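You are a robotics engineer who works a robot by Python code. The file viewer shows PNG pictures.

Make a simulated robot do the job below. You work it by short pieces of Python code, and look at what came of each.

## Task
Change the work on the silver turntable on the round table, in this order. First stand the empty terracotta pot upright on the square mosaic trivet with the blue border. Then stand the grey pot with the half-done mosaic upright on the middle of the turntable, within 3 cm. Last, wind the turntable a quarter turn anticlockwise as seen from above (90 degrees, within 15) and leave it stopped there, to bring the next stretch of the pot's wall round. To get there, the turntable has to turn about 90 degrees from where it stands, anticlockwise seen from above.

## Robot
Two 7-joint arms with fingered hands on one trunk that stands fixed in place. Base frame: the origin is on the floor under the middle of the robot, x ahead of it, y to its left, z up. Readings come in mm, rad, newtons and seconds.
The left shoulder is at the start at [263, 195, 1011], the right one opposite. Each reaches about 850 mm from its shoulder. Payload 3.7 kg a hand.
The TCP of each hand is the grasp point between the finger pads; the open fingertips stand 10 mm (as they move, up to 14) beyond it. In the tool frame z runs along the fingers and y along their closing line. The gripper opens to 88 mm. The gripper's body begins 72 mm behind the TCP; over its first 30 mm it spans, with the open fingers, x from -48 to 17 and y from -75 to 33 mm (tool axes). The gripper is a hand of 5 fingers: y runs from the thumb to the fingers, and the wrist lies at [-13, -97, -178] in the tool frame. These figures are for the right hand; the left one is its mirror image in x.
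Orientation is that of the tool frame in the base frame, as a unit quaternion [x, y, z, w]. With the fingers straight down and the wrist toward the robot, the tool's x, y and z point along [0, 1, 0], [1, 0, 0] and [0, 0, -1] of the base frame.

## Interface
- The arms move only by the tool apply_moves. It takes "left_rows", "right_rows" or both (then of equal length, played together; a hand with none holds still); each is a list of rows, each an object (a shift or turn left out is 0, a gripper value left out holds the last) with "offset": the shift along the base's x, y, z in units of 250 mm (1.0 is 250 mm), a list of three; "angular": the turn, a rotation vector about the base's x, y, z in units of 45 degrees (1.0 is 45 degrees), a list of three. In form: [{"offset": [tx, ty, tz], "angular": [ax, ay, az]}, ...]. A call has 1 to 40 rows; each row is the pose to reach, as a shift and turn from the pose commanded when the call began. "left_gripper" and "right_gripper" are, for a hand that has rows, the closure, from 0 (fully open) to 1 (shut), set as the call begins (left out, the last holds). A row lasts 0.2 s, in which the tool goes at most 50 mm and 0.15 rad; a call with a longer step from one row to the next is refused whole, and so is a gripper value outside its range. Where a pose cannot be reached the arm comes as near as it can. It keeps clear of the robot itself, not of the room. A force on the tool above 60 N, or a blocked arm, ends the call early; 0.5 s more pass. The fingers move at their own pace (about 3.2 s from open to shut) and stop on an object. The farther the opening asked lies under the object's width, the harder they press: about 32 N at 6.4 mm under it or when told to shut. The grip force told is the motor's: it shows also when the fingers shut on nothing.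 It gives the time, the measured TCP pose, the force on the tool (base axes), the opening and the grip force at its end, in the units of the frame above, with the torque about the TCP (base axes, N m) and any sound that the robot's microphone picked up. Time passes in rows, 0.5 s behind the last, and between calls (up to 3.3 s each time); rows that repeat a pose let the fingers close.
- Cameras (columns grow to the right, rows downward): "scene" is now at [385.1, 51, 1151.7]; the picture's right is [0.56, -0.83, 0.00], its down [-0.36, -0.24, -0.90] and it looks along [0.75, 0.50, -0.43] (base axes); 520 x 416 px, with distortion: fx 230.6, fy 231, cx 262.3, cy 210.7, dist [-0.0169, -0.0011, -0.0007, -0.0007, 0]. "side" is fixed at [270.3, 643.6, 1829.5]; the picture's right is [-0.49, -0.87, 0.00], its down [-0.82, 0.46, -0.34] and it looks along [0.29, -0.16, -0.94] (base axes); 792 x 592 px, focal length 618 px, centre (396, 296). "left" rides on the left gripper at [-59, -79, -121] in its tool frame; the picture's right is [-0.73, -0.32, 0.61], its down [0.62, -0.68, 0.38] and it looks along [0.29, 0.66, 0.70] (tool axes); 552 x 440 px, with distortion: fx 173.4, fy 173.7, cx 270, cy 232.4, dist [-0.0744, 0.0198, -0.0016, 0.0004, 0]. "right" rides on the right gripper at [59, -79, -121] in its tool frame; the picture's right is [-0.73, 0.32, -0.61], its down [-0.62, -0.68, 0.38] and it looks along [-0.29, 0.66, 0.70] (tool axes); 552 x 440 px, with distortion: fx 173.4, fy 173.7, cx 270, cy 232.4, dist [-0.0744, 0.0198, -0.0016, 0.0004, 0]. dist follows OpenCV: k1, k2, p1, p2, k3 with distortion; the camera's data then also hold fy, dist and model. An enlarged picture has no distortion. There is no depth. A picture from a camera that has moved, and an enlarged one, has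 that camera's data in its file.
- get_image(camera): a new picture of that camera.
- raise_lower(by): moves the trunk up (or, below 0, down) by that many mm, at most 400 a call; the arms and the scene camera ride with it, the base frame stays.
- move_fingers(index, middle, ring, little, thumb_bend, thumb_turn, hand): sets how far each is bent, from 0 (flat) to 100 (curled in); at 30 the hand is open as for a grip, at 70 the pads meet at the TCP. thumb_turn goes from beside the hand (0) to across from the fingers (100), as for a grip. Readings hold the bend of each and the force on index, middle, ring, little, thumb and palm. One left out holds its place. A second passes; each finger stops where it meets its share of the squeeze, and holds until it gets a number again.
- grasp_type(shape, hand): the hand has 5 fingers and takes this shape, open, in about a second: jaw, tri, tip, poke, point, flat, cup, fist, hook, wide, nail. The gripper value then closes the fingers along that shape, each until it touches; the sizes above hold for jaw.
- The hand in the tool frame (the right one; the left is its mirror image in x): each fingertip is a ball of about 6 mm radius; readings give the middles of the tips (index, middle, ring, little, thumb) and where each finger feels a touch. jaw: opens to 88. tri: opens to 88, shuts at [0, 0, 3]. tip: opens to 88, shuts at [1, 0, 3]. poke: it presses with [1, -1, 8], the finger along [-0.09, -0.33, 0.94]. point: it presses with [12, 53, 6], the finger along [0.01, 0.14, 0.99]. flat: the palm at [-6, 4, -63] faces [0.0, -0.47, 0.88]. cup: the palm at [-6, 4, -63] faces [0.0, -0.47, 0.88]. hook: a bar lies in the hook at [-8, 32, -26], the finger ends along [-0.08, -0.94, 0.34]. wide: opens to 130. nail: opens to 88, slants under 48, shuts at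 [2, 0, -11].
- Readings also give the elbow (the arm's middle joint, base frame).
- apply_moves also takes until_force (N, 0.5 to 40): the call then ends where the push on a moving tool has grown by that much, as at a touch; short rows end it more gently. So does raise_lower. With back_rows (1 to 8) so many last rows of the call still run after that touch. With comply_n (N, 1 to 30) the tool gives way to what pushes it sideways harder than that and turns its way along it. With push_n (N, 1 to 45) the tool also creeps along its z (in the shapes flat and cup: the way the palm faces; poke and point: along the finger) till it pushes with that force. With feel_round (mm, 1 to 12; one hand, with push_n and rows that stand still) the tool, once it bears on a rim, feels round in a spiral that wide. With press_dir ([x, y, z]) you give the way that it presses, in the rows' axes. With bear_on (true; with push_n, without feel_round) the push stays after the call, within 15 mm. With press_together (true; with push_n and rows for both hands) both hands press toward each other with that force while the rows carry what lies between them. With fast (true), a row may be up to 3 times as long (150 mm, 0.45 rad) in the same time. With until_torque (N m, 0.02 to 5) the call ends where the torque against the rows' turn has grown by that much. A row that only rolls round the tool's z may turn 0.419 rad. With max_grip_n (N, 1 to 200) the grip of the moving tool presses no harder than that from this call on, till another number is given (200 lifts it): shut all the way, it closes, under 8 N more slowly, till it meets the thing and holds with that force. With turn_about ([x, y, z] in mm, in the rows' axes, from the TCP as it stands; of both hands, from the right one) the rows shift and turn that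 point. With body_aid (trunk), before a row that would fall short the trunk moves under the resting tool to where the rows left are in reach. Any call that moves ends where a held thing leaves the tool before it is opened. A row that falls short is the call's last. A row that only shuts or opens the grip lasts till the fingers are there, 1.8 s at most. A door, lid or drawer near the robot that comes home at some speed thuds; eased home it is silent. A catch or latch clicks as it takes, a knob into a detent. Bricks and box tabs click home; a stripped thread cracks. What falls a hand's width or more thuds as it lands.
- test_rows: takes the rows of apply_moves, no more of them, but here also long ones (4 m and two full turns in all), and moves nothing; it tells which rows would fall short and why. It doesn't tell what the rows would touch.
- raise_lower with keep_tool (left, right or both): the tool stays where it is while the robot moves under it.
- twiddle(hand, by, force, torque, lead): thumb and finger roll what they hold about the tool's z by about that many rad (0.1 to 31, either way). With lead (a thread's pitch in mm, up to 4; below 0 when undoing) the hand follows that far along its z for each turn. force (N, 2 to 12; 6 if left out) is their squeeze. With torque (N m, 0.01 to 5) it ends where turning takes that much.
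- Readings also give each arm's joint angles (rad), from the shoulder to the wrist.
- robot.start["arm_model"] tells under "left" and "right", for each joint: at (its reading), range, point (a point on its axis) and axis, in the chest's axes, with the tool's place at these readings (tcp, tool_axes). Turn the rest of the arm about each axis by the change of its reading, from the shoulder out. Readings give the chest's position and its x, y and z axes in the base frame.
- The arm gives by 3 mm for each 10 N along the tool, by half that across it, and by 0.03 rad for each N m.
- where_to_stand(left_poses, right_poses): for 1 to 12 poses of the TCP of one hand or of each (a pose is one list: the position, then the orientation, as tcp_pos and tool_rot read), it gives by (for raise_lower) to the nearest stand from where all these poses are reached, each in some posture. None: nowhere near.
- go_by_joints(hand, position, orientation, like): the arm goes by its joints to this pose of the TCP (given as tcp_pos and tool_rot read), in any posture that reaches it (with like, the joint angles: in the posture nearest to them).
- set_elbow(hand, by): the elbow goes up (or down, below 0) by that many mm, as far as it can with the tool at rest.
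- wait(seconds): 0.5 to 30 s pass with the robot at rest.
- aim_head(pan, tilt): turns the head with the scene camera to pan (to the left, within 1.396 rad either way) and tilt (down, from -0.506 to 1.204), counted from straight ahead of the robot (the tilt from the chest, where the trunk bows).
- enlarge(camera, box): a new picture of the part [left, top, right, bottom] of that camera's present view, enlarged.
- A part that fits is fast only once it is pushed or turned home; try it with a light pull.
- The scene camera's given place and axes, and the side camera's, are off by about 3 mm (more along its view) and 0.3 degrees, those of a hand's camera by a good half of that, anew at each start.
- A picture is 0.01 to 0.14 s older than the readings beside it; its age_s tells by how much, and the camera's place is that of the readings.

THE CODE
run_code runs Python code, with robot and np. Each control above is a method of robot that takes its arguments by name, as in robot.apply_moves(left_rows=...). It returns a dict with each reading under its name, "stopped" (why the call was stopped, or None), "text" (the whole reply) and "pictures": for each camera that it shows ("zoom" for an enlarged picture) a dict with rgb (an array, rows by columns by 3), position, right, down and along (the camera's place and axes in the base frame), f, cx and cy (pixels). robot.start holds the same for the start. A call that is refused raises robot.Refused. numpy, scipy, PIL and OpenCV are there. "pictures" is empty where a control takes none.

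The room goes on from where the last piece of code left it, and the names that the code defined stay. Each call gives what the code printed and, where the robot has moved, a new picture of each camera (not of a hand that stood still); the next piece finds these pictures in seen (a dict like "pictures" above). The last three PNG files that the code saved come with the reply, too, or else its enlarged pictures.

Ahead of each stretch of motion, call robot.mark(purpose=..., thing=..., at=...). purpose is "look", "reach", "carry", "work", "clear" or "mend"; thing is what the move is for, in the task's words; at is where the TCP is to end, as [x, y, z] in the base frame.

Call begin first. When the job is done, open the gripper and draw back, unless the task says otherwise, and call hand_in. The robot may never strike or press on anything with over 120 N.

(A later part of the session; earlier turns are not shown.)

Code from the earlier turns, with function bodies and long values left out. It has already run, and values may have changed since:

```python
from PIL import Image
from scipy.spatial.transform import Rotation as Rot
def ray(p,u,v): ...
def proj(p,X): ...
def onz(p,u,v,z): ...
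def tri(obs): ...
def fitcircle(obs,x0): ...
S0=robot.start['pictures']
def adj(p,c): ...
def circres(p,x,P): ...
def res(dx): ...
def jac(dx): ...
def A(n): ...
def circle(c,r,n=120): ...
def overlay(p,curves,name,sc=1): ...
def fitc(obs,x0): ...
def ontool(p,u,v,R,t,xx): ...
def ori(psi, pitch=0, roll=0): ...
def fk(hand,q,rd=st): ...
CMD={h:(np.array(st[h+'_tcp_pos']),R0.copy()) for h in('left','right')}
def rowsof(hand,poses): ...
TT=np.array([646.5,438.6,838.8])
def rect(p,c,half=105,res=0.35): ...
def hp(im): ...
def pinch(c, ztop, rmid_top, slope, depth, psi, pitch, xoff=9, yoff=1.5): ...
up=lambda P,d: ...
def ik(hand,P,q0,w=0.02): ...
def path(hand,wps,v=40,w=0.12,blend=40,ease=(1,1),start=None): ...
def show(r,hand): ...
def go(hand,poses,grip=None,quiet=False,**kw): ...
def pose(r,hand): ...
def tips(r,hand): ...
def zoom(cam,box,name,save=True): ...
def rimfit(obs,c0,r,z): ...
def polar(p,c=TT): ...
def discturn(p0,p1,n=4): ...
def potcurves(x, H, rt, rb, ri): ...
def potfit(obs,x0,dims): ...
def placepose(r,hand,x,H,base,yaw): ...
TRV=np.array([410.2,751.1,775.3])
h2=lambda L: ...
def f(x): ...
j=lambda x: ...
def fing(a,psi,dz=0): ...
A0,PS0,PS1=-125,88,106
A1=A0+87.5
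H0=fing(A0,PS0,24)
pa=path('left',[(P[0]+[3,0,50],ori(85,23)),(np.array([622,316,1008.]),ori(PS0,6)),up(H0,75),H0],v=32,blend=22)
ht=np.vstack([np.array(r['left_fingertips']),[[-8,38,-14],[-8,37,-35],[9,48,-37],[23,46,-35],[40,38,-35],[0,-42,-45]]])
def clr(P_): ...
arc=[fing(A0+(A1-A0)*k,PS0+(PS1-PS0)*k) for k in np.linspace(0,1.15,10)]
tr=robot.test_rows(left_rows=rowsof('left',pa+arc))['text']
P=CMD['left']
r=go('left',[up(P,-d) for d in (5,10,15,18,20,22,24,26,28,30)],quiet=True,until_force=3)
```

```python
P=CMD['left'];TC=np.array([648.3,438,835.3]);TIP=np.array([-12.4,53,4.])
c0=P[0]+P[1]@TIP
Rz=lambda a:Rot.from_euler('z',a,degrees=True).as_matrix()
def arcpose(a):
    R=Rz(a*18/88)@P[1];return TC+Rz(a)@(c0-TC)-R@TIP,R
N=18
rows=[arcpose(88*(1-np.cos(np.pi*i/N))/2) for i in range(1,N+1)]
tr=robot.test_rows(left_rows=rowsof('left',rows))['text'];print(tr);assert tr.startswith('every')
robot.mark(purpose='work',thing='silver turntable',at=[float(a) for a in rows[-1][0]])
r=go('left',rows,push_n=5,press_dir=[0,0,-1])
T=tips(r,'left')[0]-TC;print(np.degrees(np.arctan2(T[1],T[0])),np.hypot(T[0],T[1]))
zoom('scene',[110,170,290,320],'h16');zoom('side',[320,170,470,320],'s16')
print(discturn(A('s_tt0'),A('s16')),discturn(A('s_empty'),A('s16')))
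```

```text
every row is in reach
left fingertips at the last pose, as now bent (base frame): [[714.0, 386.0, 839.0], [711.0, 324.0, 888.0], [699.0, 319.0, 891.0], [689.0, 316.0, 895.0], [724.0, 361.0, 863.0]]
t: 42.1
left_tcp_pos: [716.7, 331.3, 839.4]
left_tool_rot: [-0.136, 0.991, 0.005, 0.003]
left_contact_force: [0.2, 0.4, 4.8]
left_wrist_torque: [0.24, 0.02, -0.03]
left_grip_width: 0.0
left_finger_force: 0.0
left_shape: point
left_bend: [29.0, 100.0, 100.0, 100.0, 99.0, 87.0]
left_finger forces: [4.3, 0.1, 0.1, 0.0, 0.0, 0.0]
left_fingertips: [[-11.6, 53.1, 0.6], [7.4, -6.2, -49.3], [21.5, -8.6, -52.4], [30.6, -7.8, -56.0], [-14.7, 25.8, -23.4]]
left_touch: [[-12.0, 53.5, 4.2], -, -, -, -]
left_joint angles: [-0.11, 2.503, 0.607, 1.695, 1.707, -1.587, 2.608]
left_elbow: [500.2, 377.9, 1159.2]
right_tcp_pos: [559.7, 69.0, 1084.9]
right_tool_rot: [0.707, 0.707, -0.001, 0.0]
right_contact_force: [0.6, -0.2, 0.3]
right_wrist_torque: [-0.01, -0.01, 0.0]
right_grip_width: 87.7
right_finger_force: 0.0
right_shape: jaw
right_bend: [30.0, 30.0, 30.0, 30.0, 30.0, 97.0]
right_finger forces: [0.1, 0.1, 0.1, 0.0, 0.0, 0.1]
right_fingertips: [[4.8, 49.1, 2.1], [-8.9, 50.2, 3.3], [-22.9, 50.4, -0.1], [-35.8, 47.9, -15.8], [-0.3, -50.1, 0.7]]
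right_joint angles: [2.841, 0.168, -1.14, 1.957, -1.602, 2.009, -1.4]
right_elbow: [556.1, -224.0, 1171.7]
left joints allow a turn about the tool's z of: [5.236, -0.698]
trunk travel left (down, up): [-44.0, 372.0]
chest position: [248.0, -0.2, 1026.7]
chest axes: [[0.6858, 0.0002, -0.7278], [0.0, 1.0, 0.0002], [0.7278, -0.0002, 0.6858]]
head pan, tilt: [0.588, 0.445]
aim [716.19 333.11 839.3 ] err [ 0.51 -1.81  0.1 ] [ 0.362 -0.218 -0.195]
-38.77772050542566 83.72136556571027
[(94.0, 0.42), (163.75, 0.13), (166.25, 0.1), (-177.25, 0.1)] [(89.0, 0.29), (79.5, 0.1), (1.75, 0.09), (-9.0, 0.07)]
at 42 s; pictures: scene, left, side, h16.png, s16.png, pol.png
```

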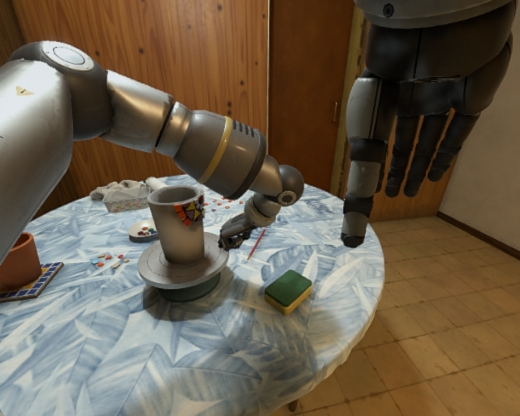

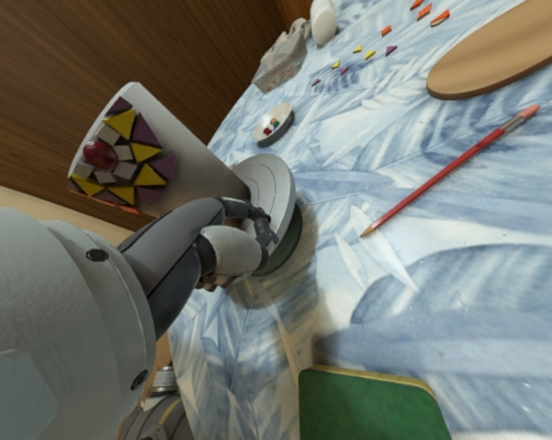

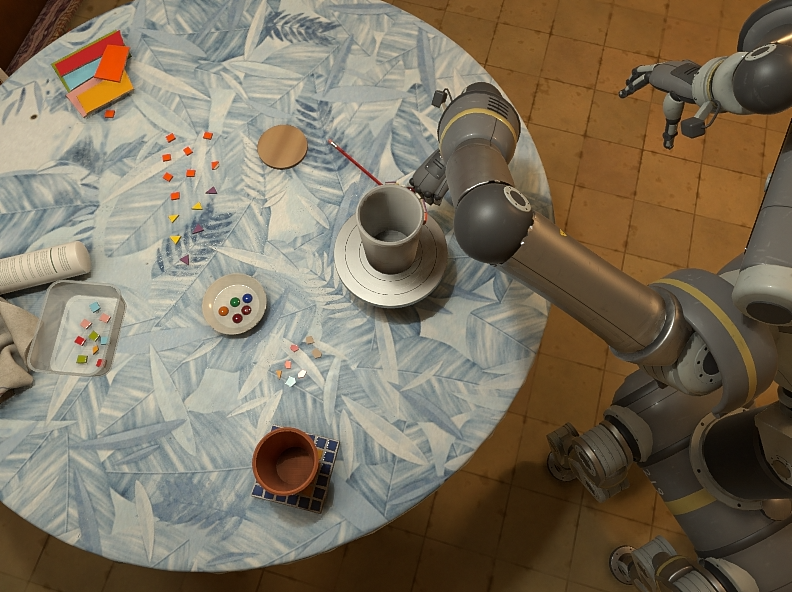

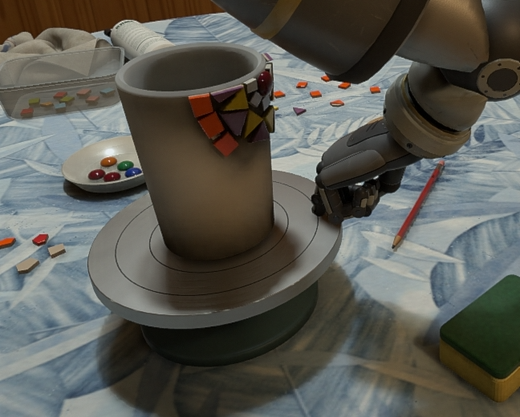

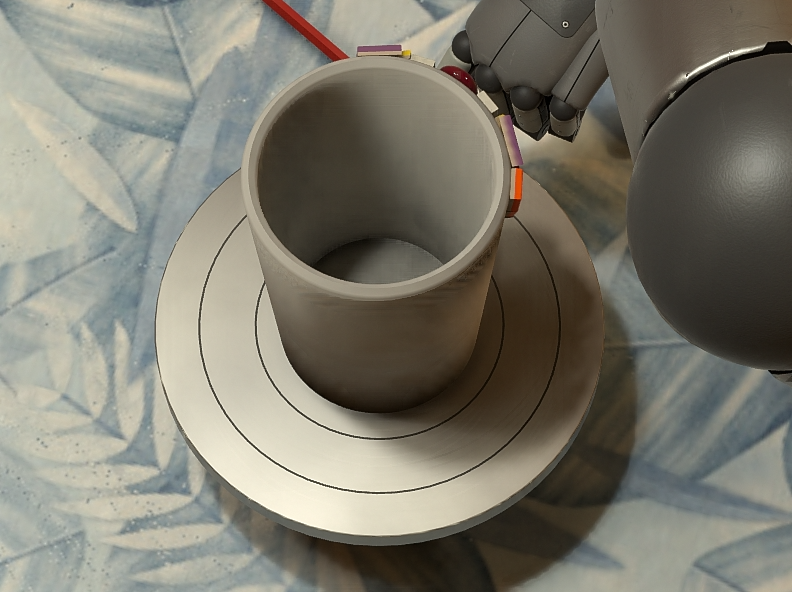

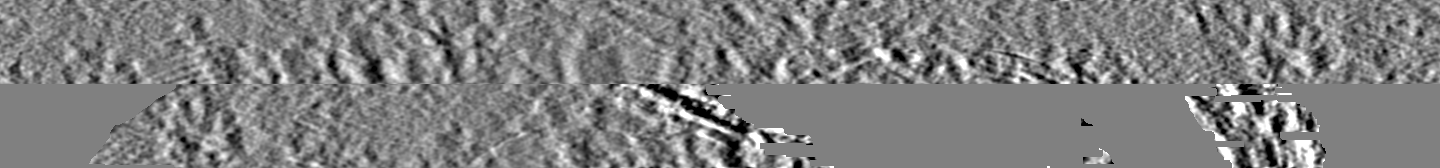

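```python
P=CMD['left'];END=(np.array([745,285,1000.]),ori(98,0))
pa=path('left',[up(P,45),END],v=32,blend=22)
pa=[up(P,3)]+pa
print([p[0].round() for p in pa])
tr=robot.test_rows(left_rows=rowsof('left',pa))['text'];print(tr);assert tr.startswith('every')
robot.mark(purpose='clear',thing='silver turntable',at=[float(a) for a in END[0]])
r=go('left',pa,quiet=True)
r=robot.grasp_type(shape='jaw',hand='left');show(r,'left')
zoom('side',[320,170,470,320],'s17',False)
print(discturn(A('s_tt0'),A('s17')),discturn(A('s16'),A('s17')))
zoom('scene',[110,170,290,320],'h17');zoom('side',[320,170,470,320],'s17');zoom('side',[225,385,365,525],'s18')
```

```text
[array([717., 331., 842.]), array([717., 331., 847.]), array([717., 331., 865.]), array([719., 327., 893.]), array([726., 316., 922.]), array([733., 305., 951.]), array([739., 294., 977.]), array([743., 288., 993.]), array([ 745.,  285., 1000.])]
every row is in reach
left fingertips at the last pose, as now bent (base frame): [[749.0, 339.0, 997.0], [738.0, 279.0, 1047.0], [725.0, 275.0, 1050.0], [715.0, 274.0, 1054.0], [756.0, 314.0, 1020.0]]
aim [ 745.  285. 1000.] err [-0.3  1.8 -1.5] [-0.457 -0.032  0.147]
tcp_pos [744.4, 286.0, 996.6]
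tool_rot [-0.072, 0.997, -0.003, 0.0]
contact_force [-0.5, -0.4, 0.3]
wrist_torque [-0.01, 0.01, -0.01]
grip_width 80.2
finger_force 0.0
bend [31.0, 36.0, 35.0, 42.0, 33.0, 97.0]
finger forces [0.0, 0.0, 0.1, 0.0, 0.1, 0.1]
fingertips [[-6.7, 48.2, 3.5], [9.5, 43.0, 3.7], [23.1, 45.3, 0.9], [36.6, 39.3, -11.9], [-1.0, -46.8, 1.3]]
joint angles [-0.007, 2.56, 0.89, 1.496, 1.742, -1.902, 2.327]
elbow [489.2, 354.1, 1194.8]
t 45.2 stopped None chest [247.9, -0.0, 1027.0]
[(93.5, 0.44), (164.0, 0.13), (-146.75, 0.11), (-127.75, 0.1)] [(-0.25, 0.81), (-21.0, 0.13), (98.5, 0.11), (-12.75, 0.09)]
at 45 s; pictures: scene, left, side, h17.png, s17.png, s18.png
```

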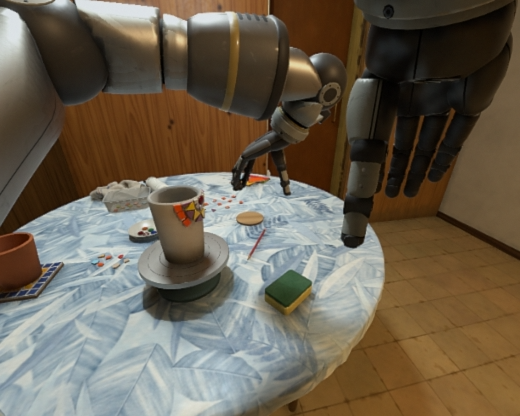

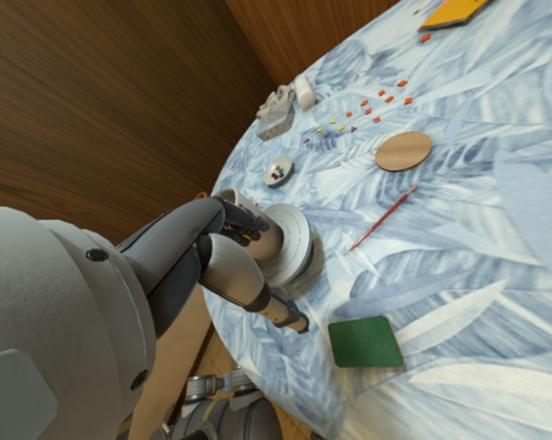

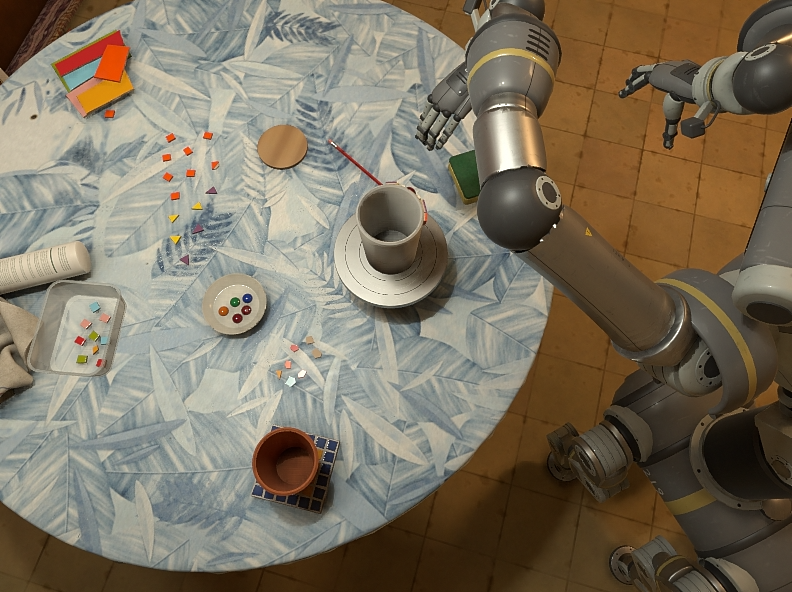

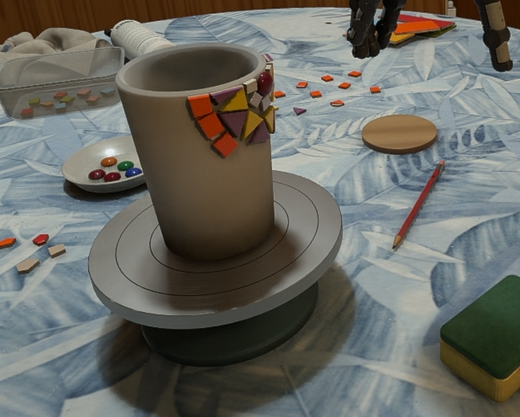

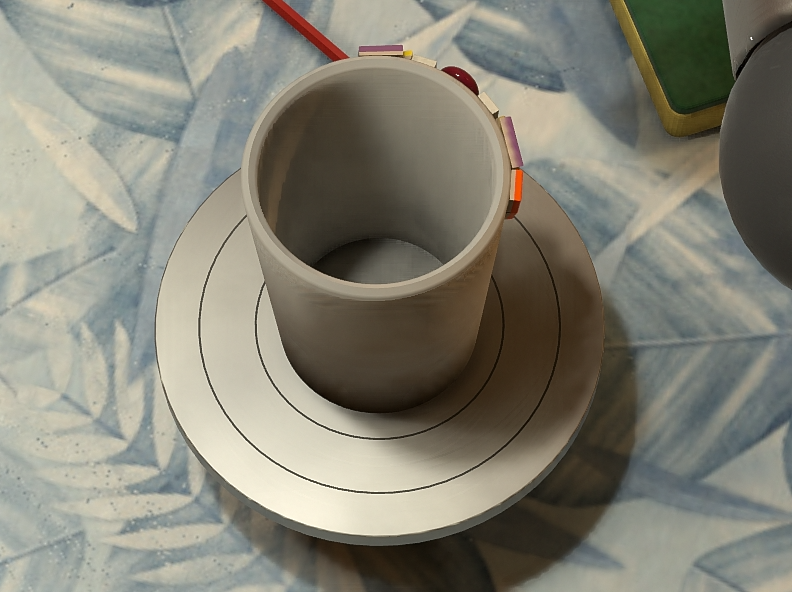

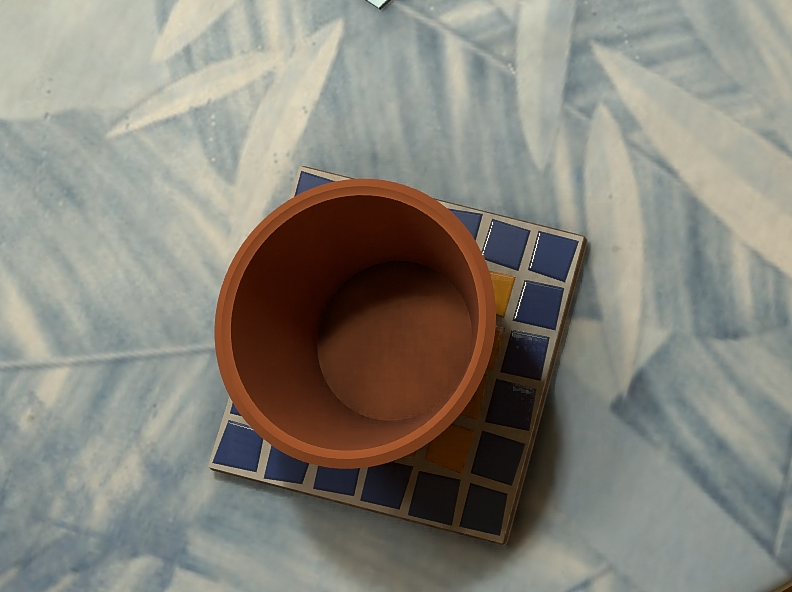

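```python
r=robot.wait(seconds=1);print(r['left_grip_width'],r['right_grip_width'])
zoom('side',[320,170,470,320],'s19',False)
print('from start',discturn(A('s_tt0'),A('s19'),1),'drift',discturn(A('s17'),A('s19'),1))
c,e=rimfit([(A('s19'),[[242,177],[378,301],[283,89],[283,266],[470,266]])],[647,438],51.9,982.5);print('grey off middle',c-TT[:2],e)
ang=lambda n,u,v:np.degrees(np.arctan2(*(onz(A(n),u,v,981)[:2]-c)[::-1]))
print('mosaic turn',(ang('s17',518,170)-ang('s15',387,305))%360)
c2,e=rimfit([(A('s18'),[[215,330],[362,179],[496,318],[348,469]])],[410,751],49.8,873.5);print('terracotta off trivet middle',c2-TRV[:2],e)
Image.fromarray(np.hstack([S0['side']['rgb'][:,:560],robot.get_image(camera='side')['pictures']['side']['rgb'][:,:560]])).save('cmp.png')
```

```text
82.8 87.7
from start [(93.5, 0.43)] drift [(0.0, 0.85)]
grey off middle [-0.175  0.784] [ 0.2 -0.4 -0.7  0.1 -0.2]
mosaic turn 89.09695777277756
terracotta off trivet middle [ 3.546 -1.19 ] [0.1 0.  0.1 0. ]
at 46 s; pictures: scene, side, pol.png, cmp.png
```

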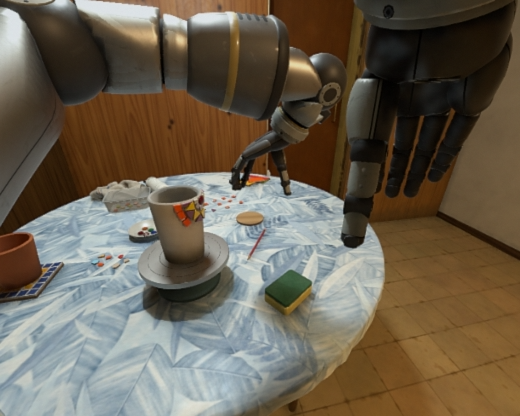

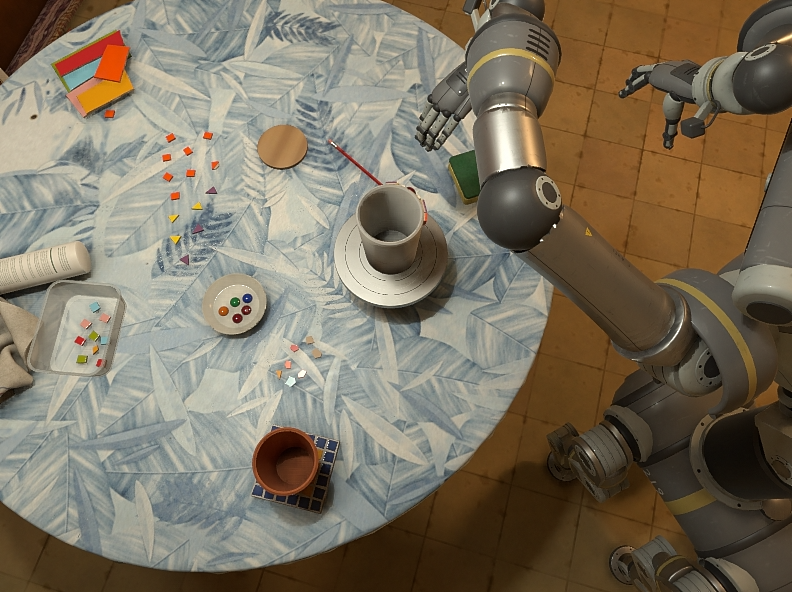

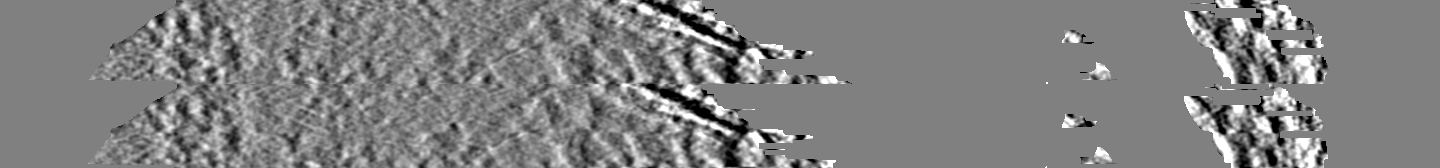

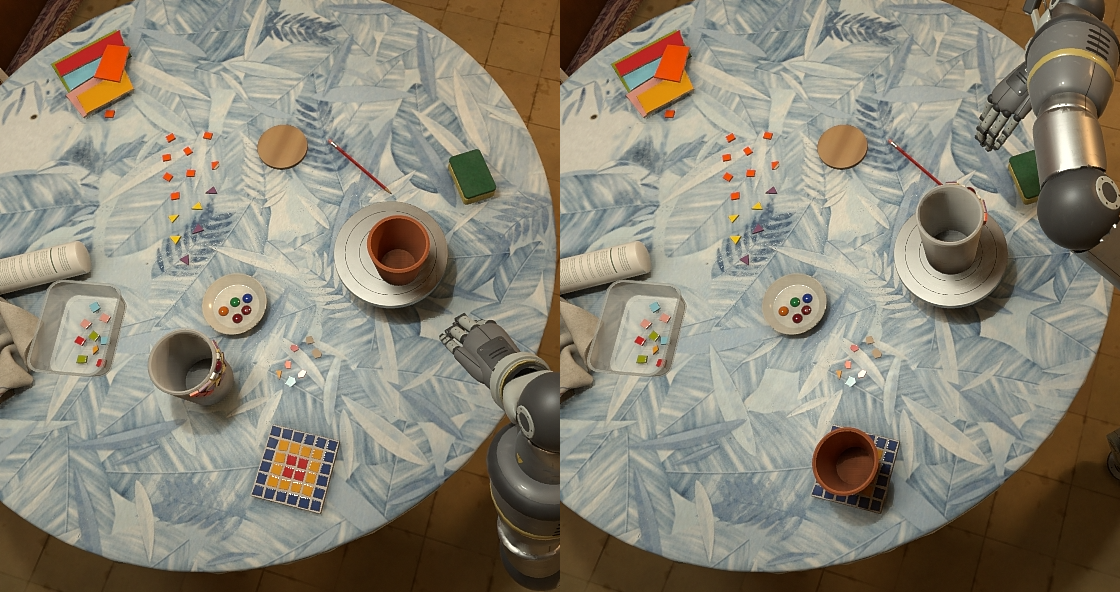

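Request:
hand_in()

```text
Handed in.
```

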